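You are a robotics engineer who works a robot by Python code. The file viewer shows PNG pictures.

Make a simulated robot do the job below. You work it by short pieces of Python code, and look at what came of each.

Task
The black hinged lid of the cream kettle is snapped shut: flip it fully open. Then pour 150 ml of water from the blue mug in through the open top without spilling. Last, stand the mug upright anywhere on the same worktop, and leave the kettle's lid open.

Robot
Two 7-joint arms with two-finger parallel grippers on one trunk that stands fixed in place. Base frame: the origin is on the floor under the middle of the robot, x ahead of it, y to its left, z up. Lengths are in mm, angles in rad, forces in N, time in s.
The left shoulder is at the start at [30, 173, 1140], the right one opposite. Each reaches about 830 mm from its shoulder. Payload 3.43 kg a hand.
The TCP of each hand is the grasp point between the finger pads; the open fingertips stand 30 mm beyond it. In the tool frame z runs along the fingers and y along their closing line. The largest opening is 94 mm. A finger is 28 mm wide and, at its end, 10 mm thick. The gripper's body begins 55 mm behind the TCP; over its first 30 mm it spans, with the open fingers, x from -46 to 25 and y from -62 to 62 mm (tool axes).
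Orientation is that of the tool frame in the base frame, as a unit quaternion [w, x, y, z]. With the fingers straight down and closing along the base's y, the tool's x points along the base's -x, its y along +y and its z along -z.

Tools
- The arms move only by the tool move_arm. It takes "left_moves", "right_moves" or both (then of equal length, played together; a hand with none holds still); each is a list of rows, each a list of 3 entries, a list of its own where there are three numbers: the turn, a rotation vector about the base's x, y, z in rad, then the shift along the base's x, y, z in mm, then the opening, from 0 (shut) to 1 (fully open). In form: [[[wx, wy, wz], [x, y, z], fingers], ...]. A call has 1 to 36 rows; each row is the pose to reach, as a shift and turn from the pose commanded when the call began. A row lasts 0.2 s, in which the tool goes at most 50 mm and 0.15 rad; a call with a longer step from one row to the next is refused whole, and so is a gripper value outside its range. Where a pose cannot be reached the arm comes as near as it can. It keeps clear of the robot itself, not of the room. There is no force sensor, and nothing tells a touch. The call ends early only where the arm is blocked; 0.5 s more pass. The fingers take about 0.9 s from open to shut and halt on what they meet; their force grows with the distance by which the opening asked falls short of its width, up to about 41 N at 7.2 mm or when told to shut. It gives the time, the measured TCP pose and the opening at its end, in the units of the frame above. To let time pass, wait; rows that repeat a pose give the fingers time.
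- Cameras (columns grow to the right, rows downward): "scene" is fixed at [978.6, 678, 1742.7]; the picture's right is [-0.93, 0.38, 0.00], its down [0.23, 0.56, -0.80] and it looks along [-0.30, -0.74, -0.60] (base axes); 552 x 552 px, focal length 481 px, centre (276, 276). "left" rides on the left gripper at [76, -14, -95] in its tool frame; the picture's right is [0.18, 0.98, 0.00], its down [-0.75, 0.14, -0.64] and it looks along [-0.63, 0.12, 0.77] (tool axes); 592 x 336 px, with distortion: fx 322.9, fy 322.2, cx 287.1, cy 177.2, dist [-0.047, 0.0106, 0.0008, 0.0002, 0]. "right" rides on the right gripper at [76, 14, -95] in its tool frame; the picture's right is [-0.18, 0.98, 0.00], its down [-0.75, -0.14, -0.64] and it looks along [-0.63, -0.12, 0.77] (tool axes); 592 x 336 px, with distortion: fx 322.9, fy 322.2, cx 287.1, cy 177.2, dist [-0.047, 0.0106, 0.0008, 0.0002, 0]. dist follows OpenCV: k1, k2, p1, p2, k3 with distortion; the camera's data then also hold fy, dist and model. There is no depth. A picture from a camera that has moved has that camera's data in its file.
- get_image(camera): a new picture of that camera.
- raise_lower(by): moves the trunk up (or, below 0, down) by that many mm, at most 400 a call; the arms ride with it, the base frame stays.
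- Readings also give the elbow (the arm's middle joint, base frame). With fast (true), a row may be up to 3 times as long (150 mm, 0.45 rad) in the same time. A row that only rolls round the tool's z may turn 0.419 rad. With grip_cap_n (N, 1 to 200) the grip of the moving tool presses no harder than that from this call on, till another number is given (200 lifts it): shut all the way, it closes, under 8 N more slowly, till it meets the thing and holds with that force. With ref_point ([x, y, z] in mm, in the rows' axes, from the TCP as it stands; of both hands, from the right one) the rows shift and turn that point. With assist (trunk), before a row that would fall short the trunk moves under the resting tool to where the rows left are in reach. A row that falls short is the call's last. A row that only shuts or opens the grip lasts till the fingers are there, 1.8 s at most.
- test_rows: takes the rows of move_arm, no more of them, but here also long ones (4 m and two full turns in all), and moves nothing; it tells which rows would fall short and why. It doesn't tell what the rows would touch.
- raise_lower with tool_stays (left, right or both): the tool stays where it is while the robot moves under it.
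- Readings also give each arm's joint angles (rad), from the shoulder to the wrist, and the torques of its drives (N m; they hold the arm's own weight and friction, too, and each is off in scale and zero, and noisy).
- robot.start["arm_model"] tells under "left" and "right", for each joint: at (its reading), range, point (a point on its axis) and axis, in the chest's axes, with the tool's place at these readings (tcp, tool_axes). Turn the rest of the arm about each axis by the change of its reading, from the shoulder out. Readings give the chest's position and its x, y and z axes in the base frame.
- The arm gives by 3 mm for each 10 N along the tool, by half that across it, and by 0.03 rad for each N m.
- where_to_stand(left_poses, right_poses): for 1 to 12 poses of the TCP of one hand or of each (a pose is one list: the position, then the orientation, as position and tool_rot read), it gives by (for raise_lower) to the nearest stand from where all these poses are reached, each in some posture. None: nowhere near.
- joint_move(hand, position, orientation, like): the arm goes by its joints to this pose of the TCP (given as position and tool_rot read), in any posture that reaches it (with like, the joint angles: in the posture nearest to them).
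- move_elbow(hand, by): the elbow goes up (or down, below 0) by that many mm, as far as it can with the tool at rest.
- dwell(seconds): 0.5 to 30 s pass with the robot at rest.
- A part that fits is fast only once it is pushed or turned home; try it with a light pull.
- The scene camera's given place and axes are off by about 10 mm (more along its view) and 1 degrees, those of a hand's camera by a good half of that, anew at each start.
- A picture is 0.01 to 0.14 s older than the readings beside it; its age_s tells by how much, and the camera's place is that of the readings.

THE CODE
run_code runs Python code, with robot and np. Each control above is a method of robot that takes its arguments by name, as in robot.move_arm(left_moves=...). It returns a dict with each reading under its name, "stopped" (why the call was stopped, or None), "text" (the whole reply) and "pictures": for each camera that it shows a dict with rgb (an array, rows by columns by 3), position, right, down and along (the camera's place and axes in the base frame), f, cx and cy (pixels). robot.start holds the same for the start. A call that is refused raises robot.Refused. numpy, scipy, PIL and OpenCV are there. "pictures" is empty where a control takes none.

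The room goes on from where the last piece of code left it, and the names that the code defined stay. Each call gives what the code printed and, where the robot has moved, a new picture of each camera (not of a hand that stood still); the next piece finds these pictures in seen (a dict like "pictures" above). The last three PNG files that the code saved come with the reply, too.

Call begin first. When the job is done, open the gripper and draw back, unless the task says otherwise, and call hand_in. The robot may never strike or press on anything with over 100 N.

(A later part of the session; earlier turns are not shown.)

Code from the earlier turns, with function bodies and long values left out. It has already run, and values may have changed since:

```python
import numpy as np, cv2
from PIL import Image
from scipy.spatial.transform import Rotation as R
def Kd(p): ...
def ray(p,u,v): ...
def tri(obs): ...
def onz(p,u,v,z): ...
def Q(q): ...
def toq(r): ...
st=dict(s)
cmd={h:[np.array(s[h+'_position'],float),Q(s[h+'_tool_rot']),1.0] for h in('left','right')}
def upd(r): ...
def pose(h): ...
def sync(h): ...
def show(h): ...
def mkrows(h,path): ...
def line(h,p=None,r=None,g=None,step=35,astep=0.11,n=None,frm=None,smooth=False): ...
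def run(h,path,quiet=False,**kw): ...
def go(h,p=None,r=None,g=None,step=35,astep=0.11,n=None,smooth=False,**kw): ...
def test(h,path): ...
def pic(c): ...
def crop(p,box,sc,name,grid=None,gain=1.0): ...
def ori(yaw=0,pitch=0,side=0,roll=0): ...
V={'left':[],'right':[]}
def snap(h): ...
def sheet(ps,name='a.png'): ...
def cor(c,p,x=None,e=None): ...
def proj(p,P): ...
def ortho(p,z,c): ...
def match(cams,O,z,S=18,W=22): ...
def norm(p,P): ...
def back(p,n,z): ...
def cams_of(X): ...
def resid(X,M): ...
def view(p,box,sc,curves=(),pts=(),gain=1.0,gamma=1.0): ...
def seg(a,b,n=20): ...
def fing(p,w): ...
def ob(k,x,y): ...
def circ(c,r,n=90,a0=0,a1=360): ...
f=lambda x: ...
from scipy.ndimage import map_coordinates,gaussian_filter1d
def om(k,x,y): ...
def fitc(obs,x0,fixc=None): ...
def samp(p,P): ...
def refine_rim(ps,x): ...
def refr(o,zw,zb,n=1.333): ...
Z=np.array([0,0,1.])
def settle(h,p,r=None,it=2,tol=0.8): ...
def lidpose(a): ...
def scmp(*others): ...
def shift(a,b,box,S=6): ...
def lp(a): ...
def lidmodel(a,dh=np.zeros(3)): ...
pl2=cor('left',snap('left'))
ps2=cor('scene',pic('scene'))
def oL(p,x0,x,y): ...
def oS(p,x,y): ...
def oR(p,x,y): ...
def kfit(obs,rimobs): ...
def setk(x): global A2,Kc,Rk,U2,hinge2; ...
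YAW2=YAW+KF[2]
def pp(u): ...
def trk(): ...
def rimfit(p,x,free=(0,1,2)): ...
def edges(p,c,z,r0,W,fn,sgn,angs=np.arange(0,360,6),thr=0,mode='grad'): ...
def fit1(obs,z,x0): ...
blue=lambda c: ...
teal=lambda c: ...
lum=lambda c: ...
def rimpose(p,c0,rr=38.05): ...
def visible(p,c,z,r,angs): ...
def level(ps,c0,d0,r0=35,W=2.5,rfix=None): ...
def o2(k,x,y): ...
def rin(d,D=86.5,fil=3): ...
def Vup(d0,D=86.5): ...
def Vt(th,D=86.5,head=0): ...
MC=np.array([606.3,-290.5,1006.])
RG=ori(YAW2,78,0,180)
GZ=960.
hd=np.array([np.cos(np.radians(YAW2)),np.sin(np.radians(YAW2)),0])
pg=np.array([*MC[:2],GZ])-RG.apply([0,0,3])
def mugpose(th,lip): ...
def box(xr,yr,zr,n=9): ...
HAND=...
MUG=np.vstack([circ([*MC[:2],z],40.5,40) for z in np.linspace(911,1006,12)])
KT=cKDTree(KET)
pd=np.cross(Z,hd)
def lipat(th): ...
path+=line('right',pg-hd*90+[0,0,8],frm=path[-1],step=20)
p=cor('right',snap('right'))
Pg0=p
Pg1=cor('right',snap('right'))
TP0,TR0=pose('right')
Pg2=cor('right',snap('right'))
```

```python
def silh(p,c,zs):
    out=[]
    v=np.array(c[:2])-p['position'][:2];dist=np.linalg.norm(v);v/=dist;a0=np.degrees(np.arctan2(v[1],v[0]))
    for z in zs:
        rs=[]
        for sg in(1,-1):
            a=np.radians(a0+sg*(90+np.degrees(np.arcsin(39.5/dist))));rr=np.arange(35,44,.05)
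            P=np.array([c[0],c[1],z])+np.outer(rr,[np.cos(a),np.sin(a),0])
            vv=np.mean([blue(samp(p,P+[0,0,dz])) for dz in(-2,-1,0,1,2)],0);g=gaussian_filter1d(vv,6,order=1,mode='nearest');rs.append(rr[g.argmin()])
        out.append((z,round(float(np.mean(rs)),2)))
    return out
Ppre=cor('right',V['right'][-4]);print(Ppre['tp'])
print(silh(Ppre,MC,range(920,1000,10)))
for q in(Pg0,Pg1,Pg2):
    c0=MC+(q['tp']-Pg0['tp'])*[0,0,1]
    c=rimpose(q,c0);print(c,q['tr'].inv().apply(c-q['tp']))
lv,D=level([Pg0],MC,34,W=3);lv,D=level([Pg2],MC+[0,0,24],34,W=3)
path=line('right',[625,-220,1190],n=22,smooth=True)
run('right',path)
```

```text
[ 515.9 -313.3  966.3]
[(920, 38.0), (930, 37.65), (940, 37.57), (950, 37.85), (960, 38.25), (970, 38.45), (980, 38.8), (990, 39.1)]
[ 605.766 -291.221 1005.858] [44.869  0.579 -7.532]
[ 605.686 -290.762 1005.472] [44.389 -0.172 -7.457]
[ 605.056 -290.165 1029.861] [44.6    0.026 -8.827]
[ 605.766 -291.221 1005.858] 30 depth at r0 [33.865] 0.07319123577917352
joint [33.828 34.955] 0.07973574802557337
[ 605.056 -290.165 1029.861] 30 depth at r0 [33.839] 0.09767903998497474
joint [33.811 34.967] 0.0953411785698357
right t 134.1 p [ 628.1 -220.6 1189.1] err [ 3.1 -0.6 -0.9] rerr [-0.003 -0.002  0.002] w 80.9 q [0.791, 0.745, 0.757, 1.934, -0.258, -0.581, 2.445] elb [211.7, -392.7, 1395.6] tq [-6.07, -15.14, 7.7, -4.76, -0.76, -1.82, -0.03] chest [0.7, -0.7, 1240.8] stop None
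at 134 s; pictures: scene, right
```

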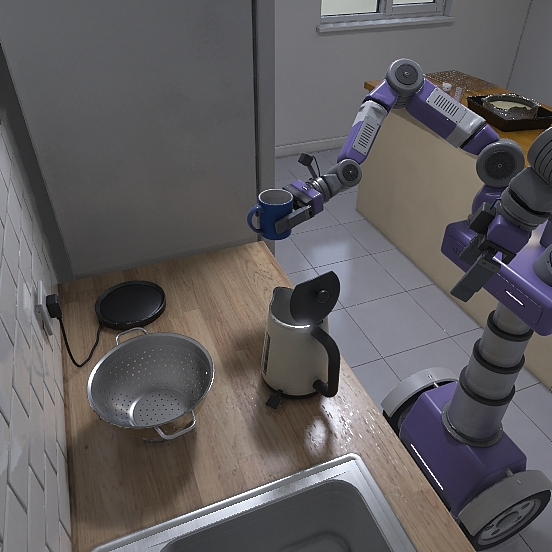

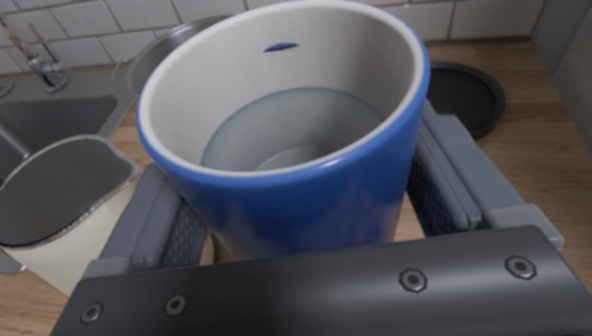

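```python
def rin(d,D=86.5,fil=3):
    r=36.0-0.026*d
    e=np.clip(d-(D-fil),0,fil);return r-fil+np.sqrt(fil*fil-e*e)
print(Vup(33.9),[(t,round(Vup(33.9)-Vt(t))) for t in(42,45,50,55,60,65,68,70,71,72,73,74,76)])
print([(d,round(float(Vup(33.9)-Vup(d)),1)) for d in(68,70,72,73,74,75,76)])
RIMT=np.array([44.6,0,-7.8])      # rim centre in the tool frame
AXT=TR0.inv().apply(Z)
def mugpose(th,lip):
    Rt=R.from_rotvec(-hd*np.radians(th));r=Rt*TR0
    lipt=RIMT+TR0.inv().apply(pd)*38
    return (lip-r.apply(lipt),r,0.65)
def lipat(th):
    return Kc+pd*np.interp(th,[0,30,42,55,65,71,78],[-45,-22,-14,-11,-4,2,4])+Z*np.interp(th,[0,20,40,50,60,70,78],[122,116,94,80,68,61,58])
MUGT=TR0.inv().apply(MUG-TP0)
for th in(0,20,30,40,45,50,55,60,65,70,72,75):
    p_,r_,_=mugpose(th,lipat(th));d,i=KT.query(r_.apply(HAND)+p_)
    print(th,p_,round(d.min()),HAND[d.argmin()],round(KT.query(r_.apply(MUGT)+p_)[0].min()))
P_=lambda th:mugpose(th,lipat(th))
p0_,r0_,_=P_(0)
path=line('right',p0_,r0_,n=18,smooth=True)
ts=np.arange(1,19)/18;path+=[P_(38*t*t*(3-2*t)) for t in ts]
t=test('right',path)
test('right',[P_(a) for a in range(0,80,8)])
if 'every row' in t['text']:
    run('right',path);upd(robot.dwell(seconds=1.5))
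    pq=cor('right',snap('right'));ps=cor('scene',pic('scene'));pl=cor('left',pic('left'))
    drop=seg(lipat(38),lipat(38)*[1,1,0]+[0,0,1106])
    Image.fromarray(view(pq,(0,0,592,336),2.5,[circ(Kc,57),drop],gamma=.8)).save('a.png')
    Image.fromarray(np.hstack([view(pl,(150,90,350,250),4,[circ(Kc,57),drop],gamma=.6),view(ps,(230,200,390,360),4,[circ(Kc,57),drop],gamma=.7)])).save('b.png')
```

```text
195.5641607523113 [(42, -2), (45, 11), (50, 38), (55, 68), (60, 96), (65, 122), (68, 137), (70, 145), (71, 150), (72, 154), (73, 158), (74, 162), (76, 169)]
[(68, 128.8), (70, 136.2), (72, 143.5), (73, 147.1), (74, 150.8), (75, 154.4), (76, 158.1)]
0 [ 688.372  -69.814 1182.751] 45 [-46. -66. -55.] 27
20 [ 687.913  -67.71  1192.501] 35 [-46. -66. -55.] 27
30 [ 687.205  -64.463 1190.848] 28 [-46. -66. -55.] 23
40 [ 686.35   -60.543 1189.808] 25 [-46. -66. -55.] 20
45 [ 686.061  -59.216 1187.924] 25 [-40.538 -66.    -55.   ] 18
50 [ 685.862  -58.301 1186.078] 24 [-35.077 -66.    -55.   ] 17
55 [ 685.566  -56.948 1185.232] 24 [-24.154 -66.    -55.   ] 18
60 [ 684.676  -52.863 1184.345] 21 [-16. -60.   5.] 19
65 [ 683.691  -48.346 1185.88 ] 21 [ 88.75 -10.   -80.  ] 23
70 [ 682.294  -41.939 1187.298] 16 [ 83.125 -10.    -80.   ] 27
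72 [ 681.862  -39.958 1188.474] 15 [ 88.75 -10.   -80.  ] 29
75 [ 681.415  -37.91  1190.187] 14 [ 88.75 -10.   -80.  ] 32
every row is in reach
every row is in reach
right t 141.6 p [ 687.3  -61.  1190.6] err [0.749 0.464 0.618] rerr [-0.    -0.001  0.002] w 80.9 q [0.049, 0.895, 0.318, 1.686, 0.222, -0.846, 1.742] elb [304.1, -236.8, 1403.5] tq [-7.45, -17.87, 5.3, -6.3, -0.96, -1.75, -0.05] chest [0.3, -0.2, 1238.5] stop None
at 143 s; pictures: scene, right, a.png, b.png
```

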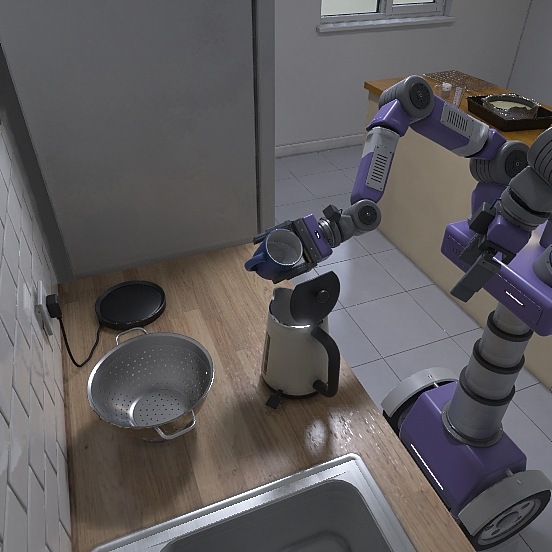

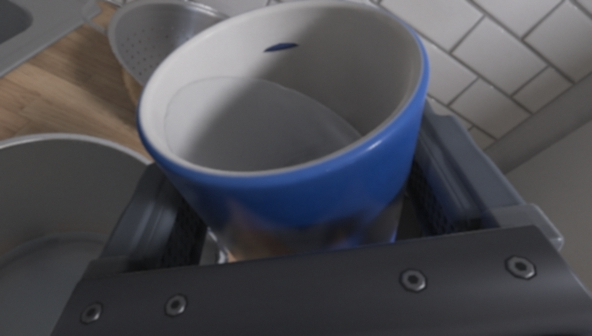

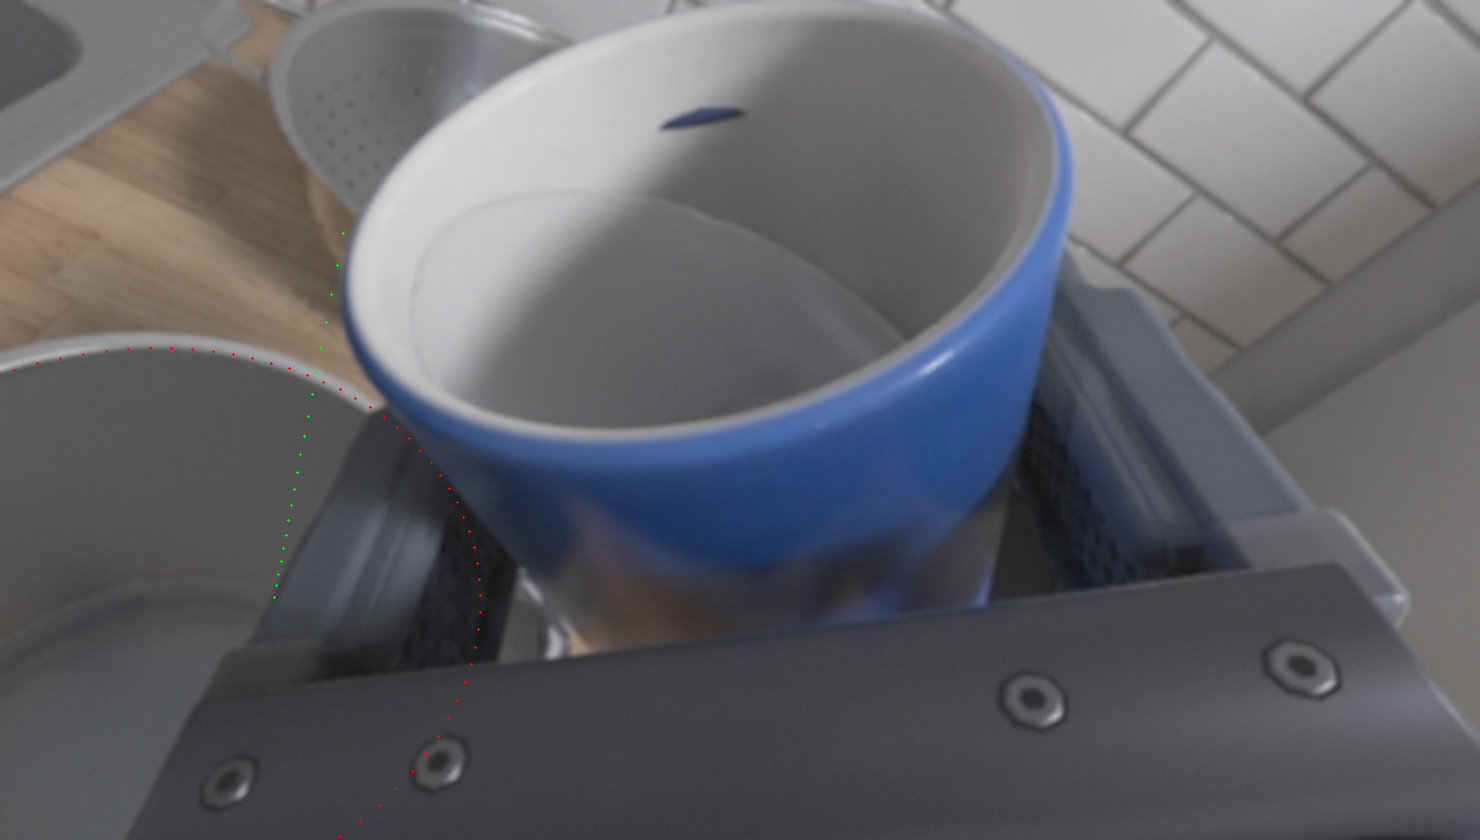

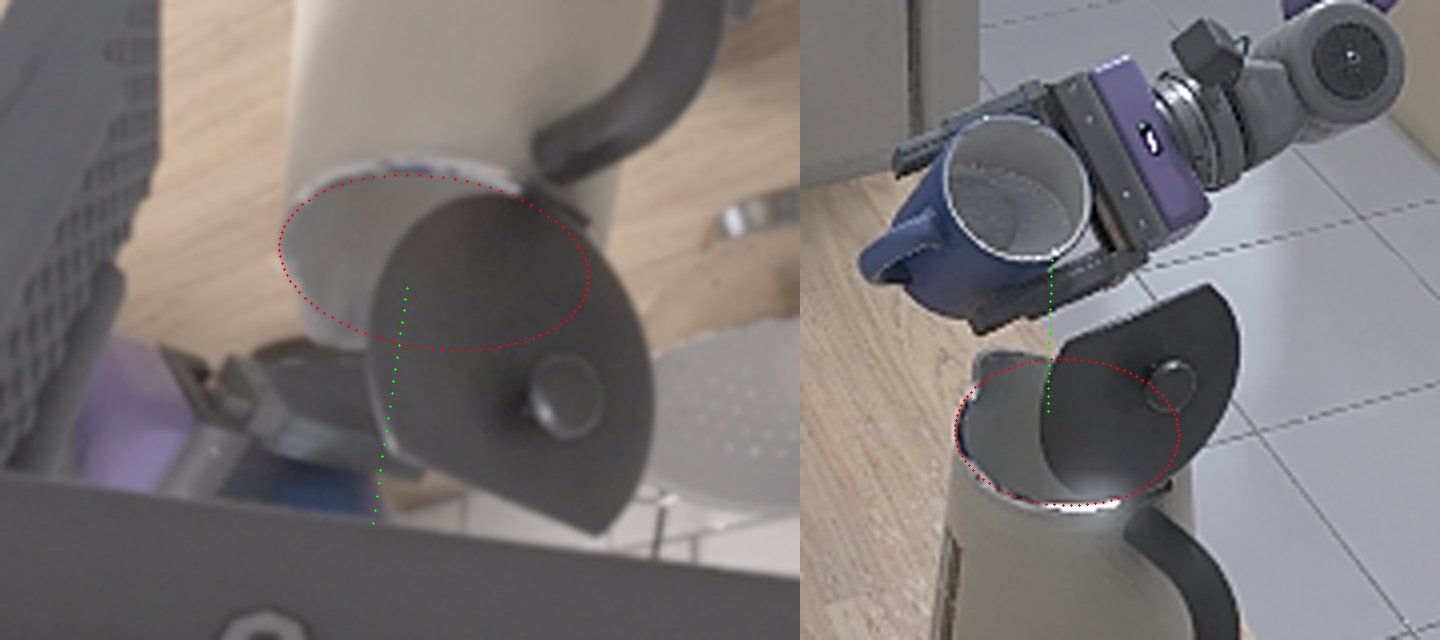

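```python
def tilt(): 
    a=pose('right')[1].apply(AXT);return np.degrees(np.arccos(a[2]))
ths=np.interp(np.arange(1,35),[0,2,28,34],[38,41,67,70.5])
res=run('right',[P_(a) for a in ths]);print(tilt())
F=[res['pictures'].get('right') or pic('right')];FS=[res['pictures'].get('scene') or pic('scene')]
t0=st['clock']
for i in range(2):
    upd(robot.dwell(seconds=0.5));F.append(snap('right'));print(st['clock']-t0,tilt())
FS.append(pic('scene'))
back_=[mugpose(a,lipat(70.5)*[1,1,0]+lipat(a)*[0,0,1]+pd*np.interp(a,[40,60,70.5],[-10,-2,0])) for a in(69,66,62,58,54,50,46,43,40)]
run('right',back_)
upd(robot.dwell(seconds=1.0))
p_,r_,_=P_(0)
path=[P_(a) for a in(38,35,31,27,23,19,15,11,7,4,2,0)]
run('right',path);upd(robot.dwell(seconds=2.5))
Pa=cor('right',snap('right'))
sheet(F+[Pa]);Image.fromarray(np.hstack([view(q,(230,200,390,420),4,gamma=.7) for q in FS])).save('b.png')
```

```text
right t 150.3 p [ 683.   -42.2 1186.8] err [ 0.851 -0.925 -0.795] rerr [0.001 0.001 0.003] w 80.8 q [-0.155, 0.944, 0.101, 1.679, 0.267, -1.007, 1.339] elb [308.3, -184.4, 1403.7] tq [-7.18, -18.3, 3.26, -6.18, -0.77, -1.62, -0.06] chest [0.3, -0.0, 1238.9] stop None
70.43215070125386
1.299999999999983 70.43215070125386
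2.1999999999999886 70.43215070125386
right t 155.4 p [ 686.1  -55.3 1189.8] err [ 1.205 -1.433 -0.008] rerr [0.    0.004 0.005] w 80.8 q [0.019, 0.901, 0.298, 1.686, 0.243, -0.862, 1.712] elb [305.8, -227.2, 1406.0] tq [-6.98, -17.8, 4.83, -6.07, -0.85, -1.39, -0.07] chest [0.2, -0.2, 1238.9] stop None
right t 159.2 p [ 690.2  -69.9 1182.1] err [ 1.828 -0.086 -0.651] rerr [-0.    -0.002 -0.003] w 80.8 q [0.297, 0.946, 0.583, 1.679, 0.101, -0.702, 2.246] elb [305.0, -288.7, 1371.3] tq [-7.03, -17.32, 6.76, -4.91, -0.84, -1.18, -0.01] chest [1.2, 0.3, 1240.4] stop None
at 162 s; pictures: scene, right, a.png, b.png
```

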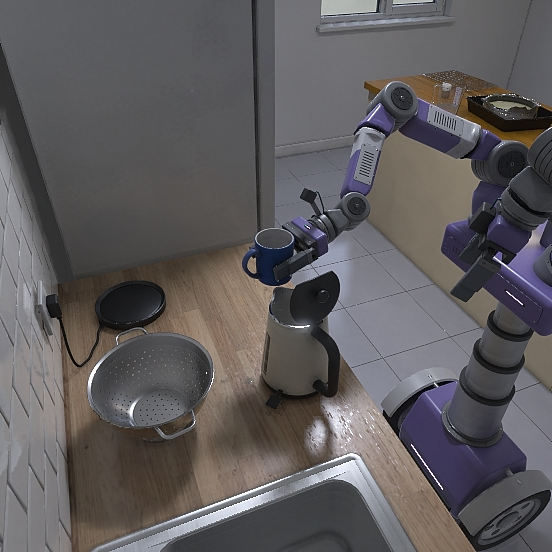

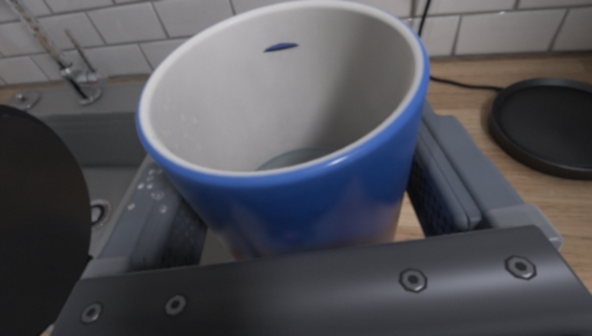

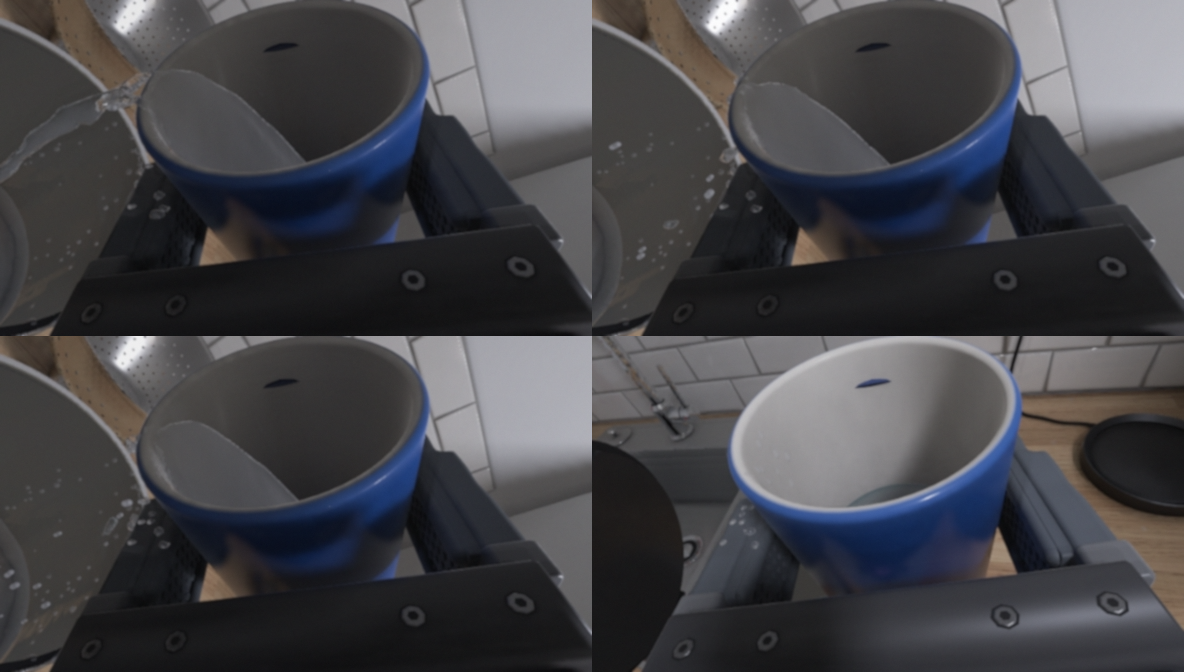

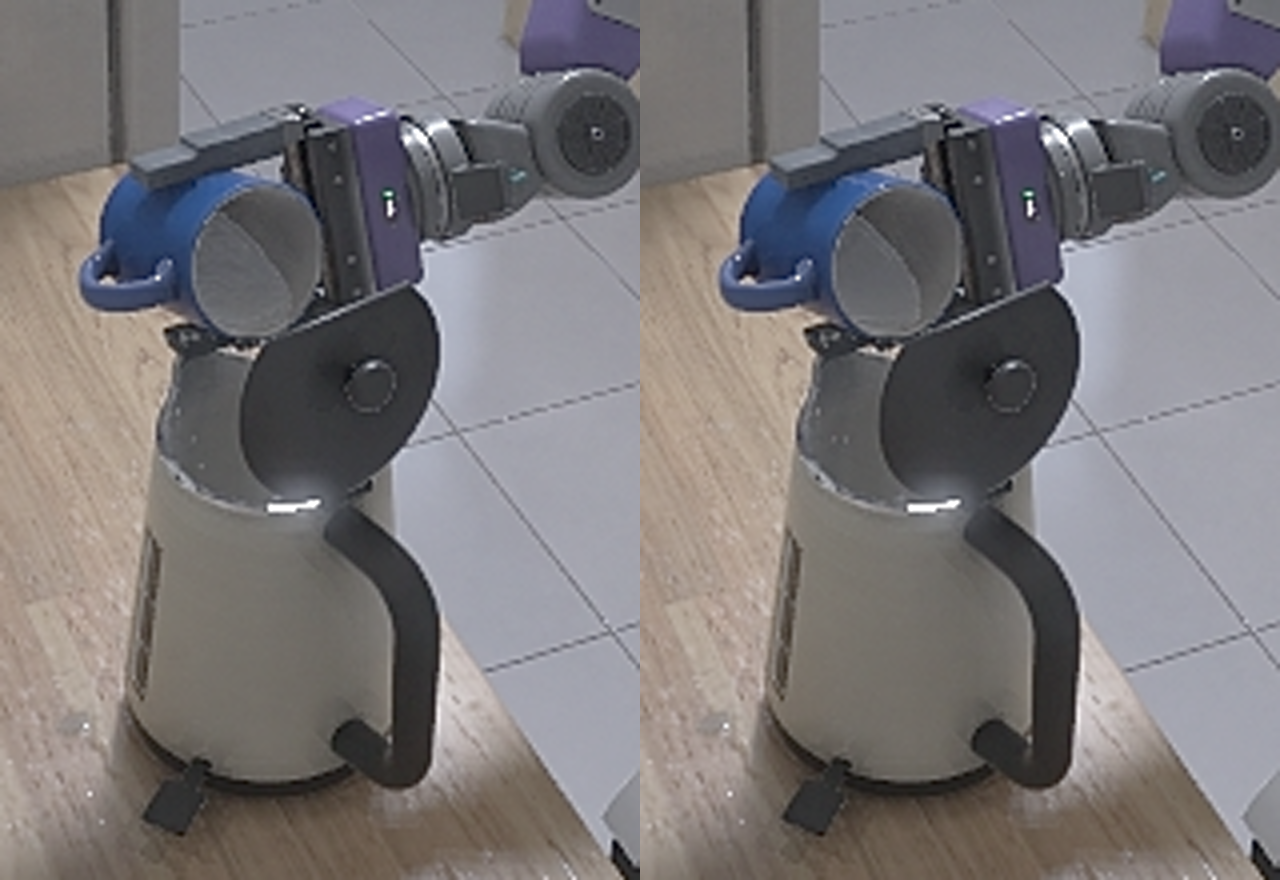

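```python
c0=Pa['tp']+Pa['tr'].apply(RIMT)
for d0 in(66,69,72):
    lv,D=level([Pa],c0,d0,r0=34.2,W=4)
c=D[0][0]
Image.fromarray(view(Pa,(220,115,370,195),9,[circ([*c[:2],c[2]-d],36-.026*d,120) for d in(65,70,75)],gamma=.7)).save('a.png')
Sn=pic('scene')
Image.fromarray(np.hstack([view(q,(215,270,385,460),5,gamma=.8) for q in(ps2,Sn)])).save('b.png')
Ln=pic('left')
Image.fromarray(np.hstack([view(q,(150,0,430,200),3,gamma=.8) for q in(pl2,Ln)])).save('c.png')
```

```text
[ 689.627  -71.243 1227.511] 11 depth at r0 [69.861] 0.09974506253860227
joint [66.222 30.849] 0.046598154749101894
[ 689.627  -71.243 1227.511] 10 depth at r0 [70.246] 0.157391649653718
joint [63.052 27.551] 0.07492972444914692
[ 689.627  -71.243 1227.511] 6 depth at r0 [70.14] 0.04466111786016569
joint [61.006 25.641] 0.03749276780054167
at 162 s; pictures: a.png, b.png, c.png
```

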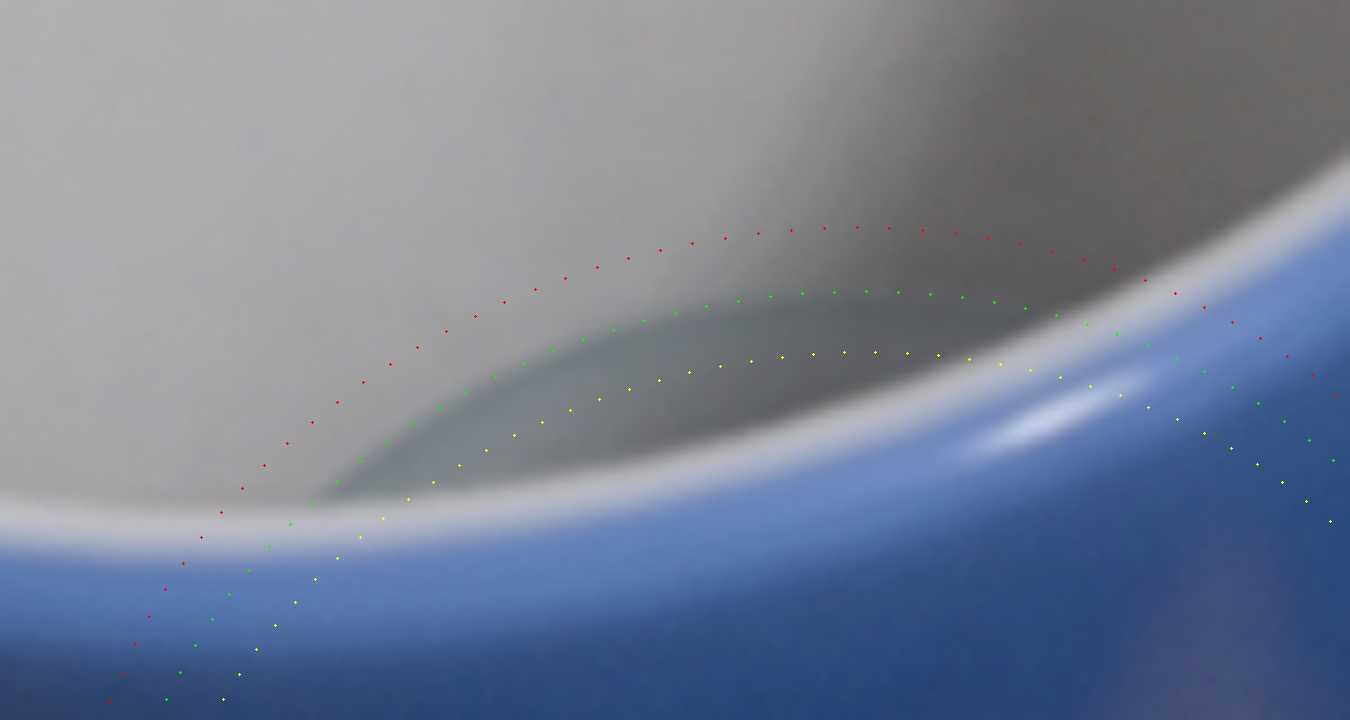

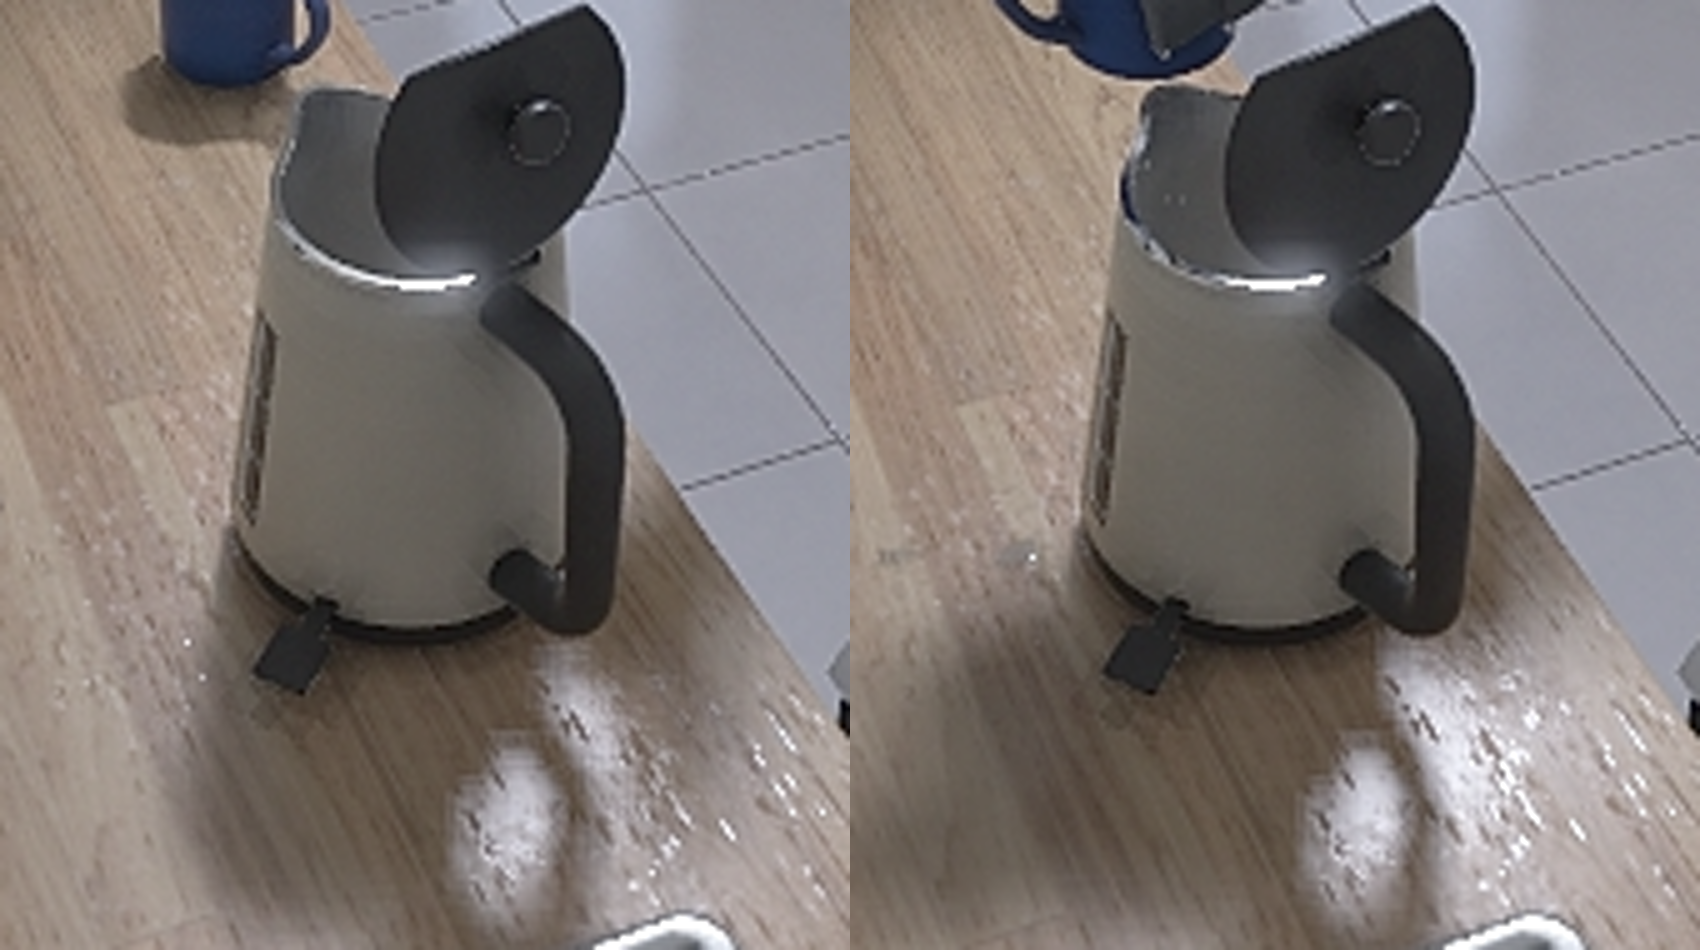

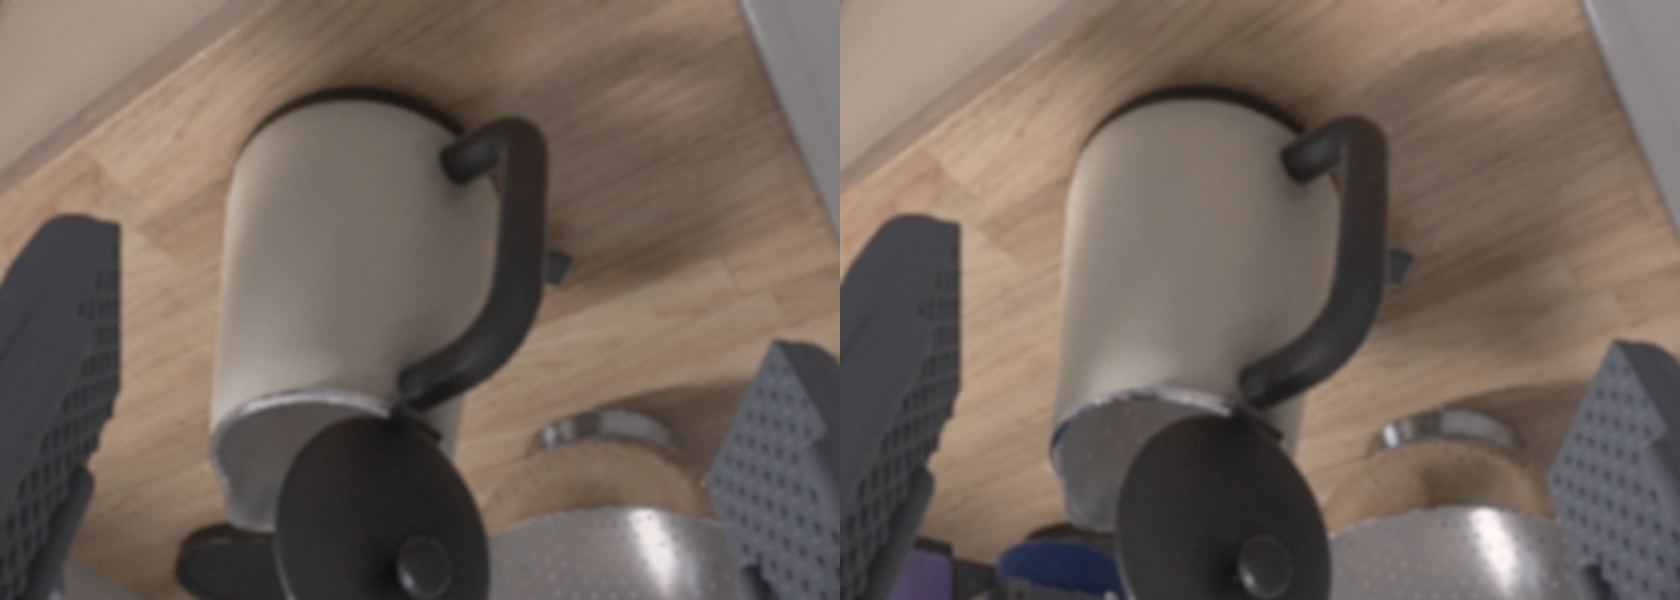

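```python
def lipat(th):
    return Kc+pd*np.interp(th,[0,30,42,55,65,71,78],[-45,-22,-14,-10,-2,2,3])-hd*np.interp(th,[0,60],[0,4])+Z*np.interp(th,[0,20,40,50,60,66,74,78],[122,116,94,80,66,58,53,52])
for th in(55,60,66,70,74):
    p_,r_,_=P_(th);d,i=KT.query(r_.apply(HAND)+p_)
    print(th,p_,round(d.min()),HAND[d.argmin()],round(KT.query(r_.apply(MUGT)+p_)[0].min()))
ts=np.arange(1,29)/28
run('right',[P_(65*t*t*(3-2*t)) for t in ts]);upd(robot.dwell(seconds=1.0));print(tilt())
F=[snap('right')]
run('right',[P_(a) for a in(66,68,70,72,73.4,74,74,74)]);print(tilt());t0=st['clock']
F.append(snap('right'));F.append(snap('right'));print(st['clock']-t0)
run('right',[P_(a) for a in(73,70,66,62,59,57,56)]);F.append(snap('right'))
upd(robot.dwell(seconds=1.0))
ts=np.arange(1,21)/20
run('right',[P_(56*(1-t*t*(3-2*t))) for t in ts]);upd(robot.dwell(seconds=3))
Pb=cor('right',snap('right'))
c0=Pb['tp']+Pb['tr'].apply(RIMT);c=rimpose(Pb,c0)
Image.fromarray(view(Pb,(220,115,370,195),9,[circ([*c[:2],c[2]-d],36-.026*d,120) for d in(70,74,78)],gamma=.7)).save('b.png')
sheet(F)
```

```text
55 [ 681.771  -56.752 1184.232] 24 [-16. -60. -25.] 17
60 [ 680.448  -52.25  1182.345] 20 [-16. -60. -25.] 17
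66 [ 679.156  -46.322 1180.374] 16 [-16. -60. -25.] 18
70 [ 678.315  -42.466 1181.798] 17 [-16. -60. -25.] 21
74 [ 677.751  -39.88  1183.123] 14 [ 88.75 -10.   -80.  ] 25
right t 167.4 p [ 680.9  -49.2 1181.2] err [ 1.543 -1.956  0.486] rerr [0.003 0.007 0.004] w 80.8 q [-0.124, 0.937, 0.126, 1.698, 0.251, -0.995, 1.426] elb [307.5, -191.7, 1406.1] tq [-7.05, -17.23, 3.25, -6.04, -0.76, -1.72, -0.07] chest [1.1, 0.3, 1240.5] stop None
65.12993170357984
right t 170.3 p [ 678.3  -40.8 1182.7] err [ 0.549 -0.92  -0.423] rerr [ 0.004 -0.     0.005] w 80.8 q [-0.175, 0.955, 0.077, 1.695, 0.26, -1.042, 1.312] elb [311.2, -179.0, 1406.1] tq [-7.11, -17.92, 3.29, -6.06, -0.77, -1.78, 0.03] chest [1.0, 0.4, 1240.5] stop None
73.76828829714162
0.0
right t 172.9 p [ 682.9  -56.6 1184.8] err [ 1.386 -0.714  0.941] rerr [0.001 0.001 0.003] w 80.8 q [-0.063, 0.916, 0.185, 1.698, 0.234, -0.946, 1.536] elb [305.6, -206.9, 1407.6] tq [-7.28, -16.96, 3.82, -6.22, -0.77, -1.49, -0.08] chest [1.0, 0.5, 1240.5] stop None
right t 178.8 p [ 689.4  -70.3 1181.9] err [ 1.028 -0.486 -0.851] rerr [-0.002 -0.002 -0.004] w 80.8 q [0.295, 0.939, 0.578, 1.681, 0.099, -0.702, 2.251] elb [301.2, -289.6, 1375.4] tq [-7.09, -16.83, 6.7, -5.24, -0.87, -1.14, -0.04] chest [-0.5, -0.5, 1239.3] stop None
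at 182 s; pictures: scene, b.png, a.png
```

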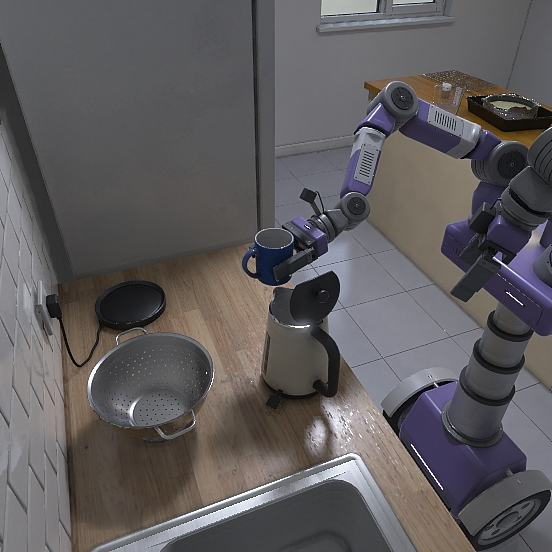

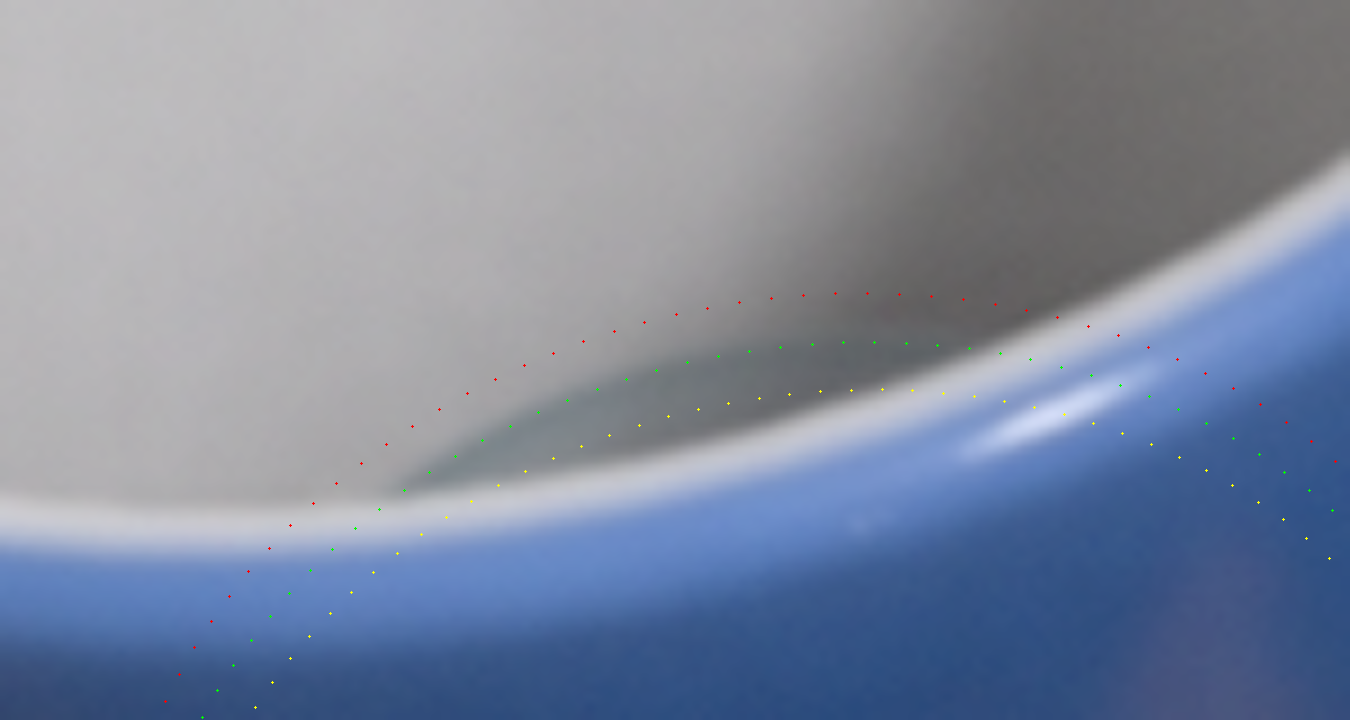

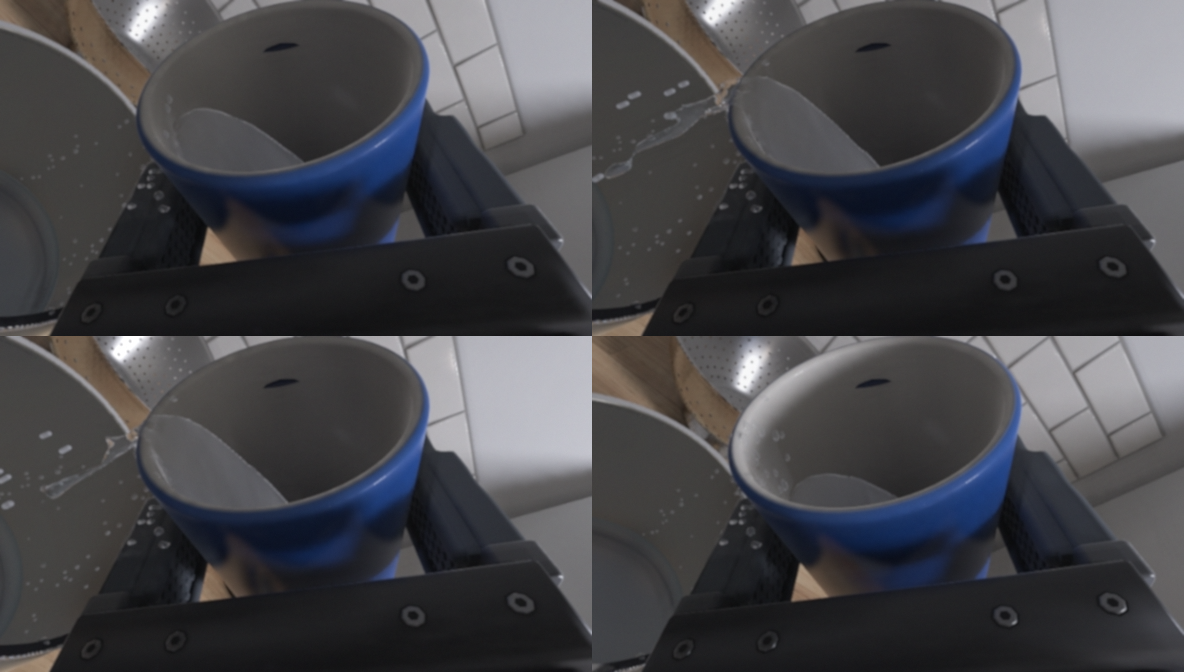

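```python
def farlevel(p):
    c=rimpose(p,p['tp']+p['tr'].apply(RIMT));ds=np.arange(64,77,.05);out=[]
    for a in np.radians(YAW2+np.arange(0,30,4)):
        P=np.stack([c[0]+(36-.026*ds)*np.cos(a),c[1]+(36-.026*ds)*np.sin(a),c[2]-ds],1)
        k=samp(p,P);v=teal(k)*3-lum(k);g=gaussian_filter1d(v,10,order=1,mode='nearest');out.append(ds[g.argmax()])
    return np.median(out),np.round(out,1)
for q in(Pa,Pb):
    d,o=farlevel(q);print(d,o,Vup(33.9)-Vup(d))
print(shift(Pg2,Pb,(255,30,310,62)))
place=np.array([625,-285,TP0[2]])
path=line('right',[650,-230,1180],TR0,n=14,smooth=True);path+=line('right',place+[0,0,15],frm=path[-1],n=18,smooth=True)
t=test('right',path)
if 'every row' in t['text']:
    run('right',path)
    dz=TP0[2]-pose('right')[0][2]
    go('right',cmd['right'][0]+[0,0,dz-1.0],n=9,smooth=True)
```

```text
70.12499999999966 [70.  70.1 70.  69.9 70.1 70.1 70.1 70.2] 136.6231588051997
73.47499999999945 [73.4 73.6 73.4 73.4 73.5 73.6 73.4 73.5] 148.88463864998855
[-0.378 -0.196]
every row is in reach
right t 188.4 p [ 626.3 -284.8  974.8] err [ 1.3  0.2 -0.7] rerr [-0.001 -0.003 -0.001] w 80.8 q [0.993, 1.316, 0.695, 1.59, -0.897, -0.597, 2.574] elb [222.9, -433.8, 1206.1] tq [-5.54, -15.42, 7.68, -0.91, -0.56, -1.63, -0.01] chest [0.0, -1.2, 1244.3] stop None
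right t 190.4 p [ 626.8 -286.   960.8] err [ 1.8 -1.   0.6] rerr [-0.001 -0.006  0.002] w 80.8 q [0.998, 1.358, 0.691, 1.555, -0.937, -0.599, 2.588] elb [220.5, -433.2, 1192.2] tq [-4.68, -14.72, 6.91, -0.22, -0.5, -1.35, -0.04] chest [-0.1, -1.0, 1244.3] stop None
at 190 s; pictures: scene, right
```

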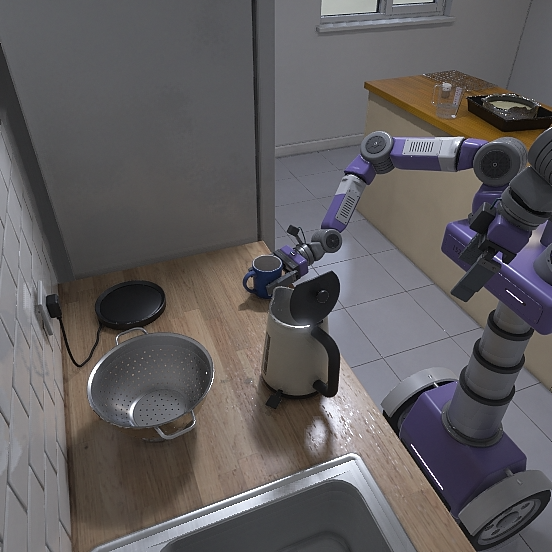

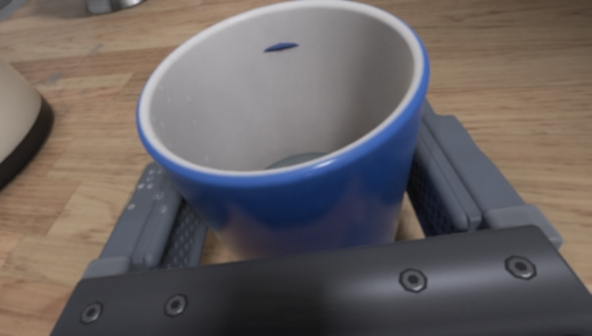

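```python
go('right',cmd['right'][0]+[0,0,-1.0],n=2)
Mf=pose('right')[0]+pose('right')[1].apply(RIMT);Mf[2]=1006
go('right',g=1.0,n=1)
assert st['right_grip_width']>92
go('right',cmd['right'][0]-hd*90+[0,0,10],step=12,smooth=True)
go('right',cmd['right'][0]+[0,0,100],step=25)
NV=[];dM=Mf-np.array([606.3,-290.5,1006])
for p_,r_ in[([570,-300,1062],ori(15,55,0,180)),([575,-297,1070],ori(15,38,0,180)),([590,-295,1075],ori(20,20,0,180)),([604,-291,1062],ori(35,3,0,180))]:
    go('right',p_+dM,r_,quiet=True);upd(robot.dwell(seconds=.5));NV.append(cor('right',snap('right')))
lv,D=level(NV,Mf,73.5,r0=34.1,W=2.2)
ims=[]
for p,(c,o) in zip(NV,D):
    u=proj(p,c)[0].astype(int)
    ims.append(view(p,(u[0]-80,max(0,u[1]-80),u[0]+80,max(0,u[1]-80)+160),4.5,[circ([*c[:2],c[2]-73.5],34.1,40)],gamma=.7))
Image.fromarray(np.vstack([np.hstack(ims[:2]),np.hstack(ims[2:])])).save('a.png')
```

```text
right t 191.0 p [ 626.7 -286.1  960.7] err [ 1.7 -1.1  1.5] rerr [ 0.001 -0.006  0.   ] w 80.8 q [0.998, 1.358, 0.691, 1.553, -0.939, -0.597, 2.59] elb [221.6, -429.8, 1192.6] tq [-4.42, -12.46, 4.87, -0.86, -0.24, -0.45, -0.06] chest [-0.5, -0.9, 1244.4] stop None
right t 192.0 p [ 624.8 -284.1  957.8] err [-0.2  0.9 -1.4] rerr [-0.001 -0.006  0.002] w 93.8 q [0.997, 1.365, 0.689, 1.548, -0.942, -0.599, 2.59] elb [223.9, -430.9, 1191.8] tq [-5.27, -13.93, 6.29, -0.61, -0.24, -1.12, -0.06] chest [-0.4, -0.9, 1244.3] stop None
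right t 194.8 p [ 538.4 -303.3  967.8] err [ 1.334  0.873 -1.4  ] rerr [-0.001 -0.006  0.002] w 93.8 q [1.189, 1.227, 0.648, 1.871, -0.972, -0.726, 2.536] elb [164.7, -469.7, 1221.9] tq [-3.6, -13.12, 5.87, 0.89, -0.42, -1.03, -0.04] chest [0.6, 0.1, 1240.5] stop None
right t 196.1 p [ 538.5 -304.7 1069. ] err [ 1.434 -0.527 -0.2  ] rerr [ 0.    -0.003 -0.003] w 93.8 q [1.197, 0.944, 0.752, 2.063, -0.778, -0.688, 2.548] elb [153.5, -463.8, 1311.9] tq [-3.46, -12.99, 6.19, -0.76, -0.47, -1.04, 0.02] chest [0.8, -0.5, 1240.2] stop None
[ 625.706 -286.355 1005.608] 39 depth at r0 [73.003] 0.10583763863183293
[ 627.657 -284.556 1006.132] 72 depth at r0 [74.92] 0.2373230288791106
[ 626.93  -286.543 1005.248] 72 depth at r0 [71.695] 0.36661482549552105
[ 628.407 -285.16  1006.332] 37 depth at r0 [71.945] 0.17420594575262527
joint [71.718 33.831] 0.26067770140589275
at 203 s; pictures: scene, right, a.png
```

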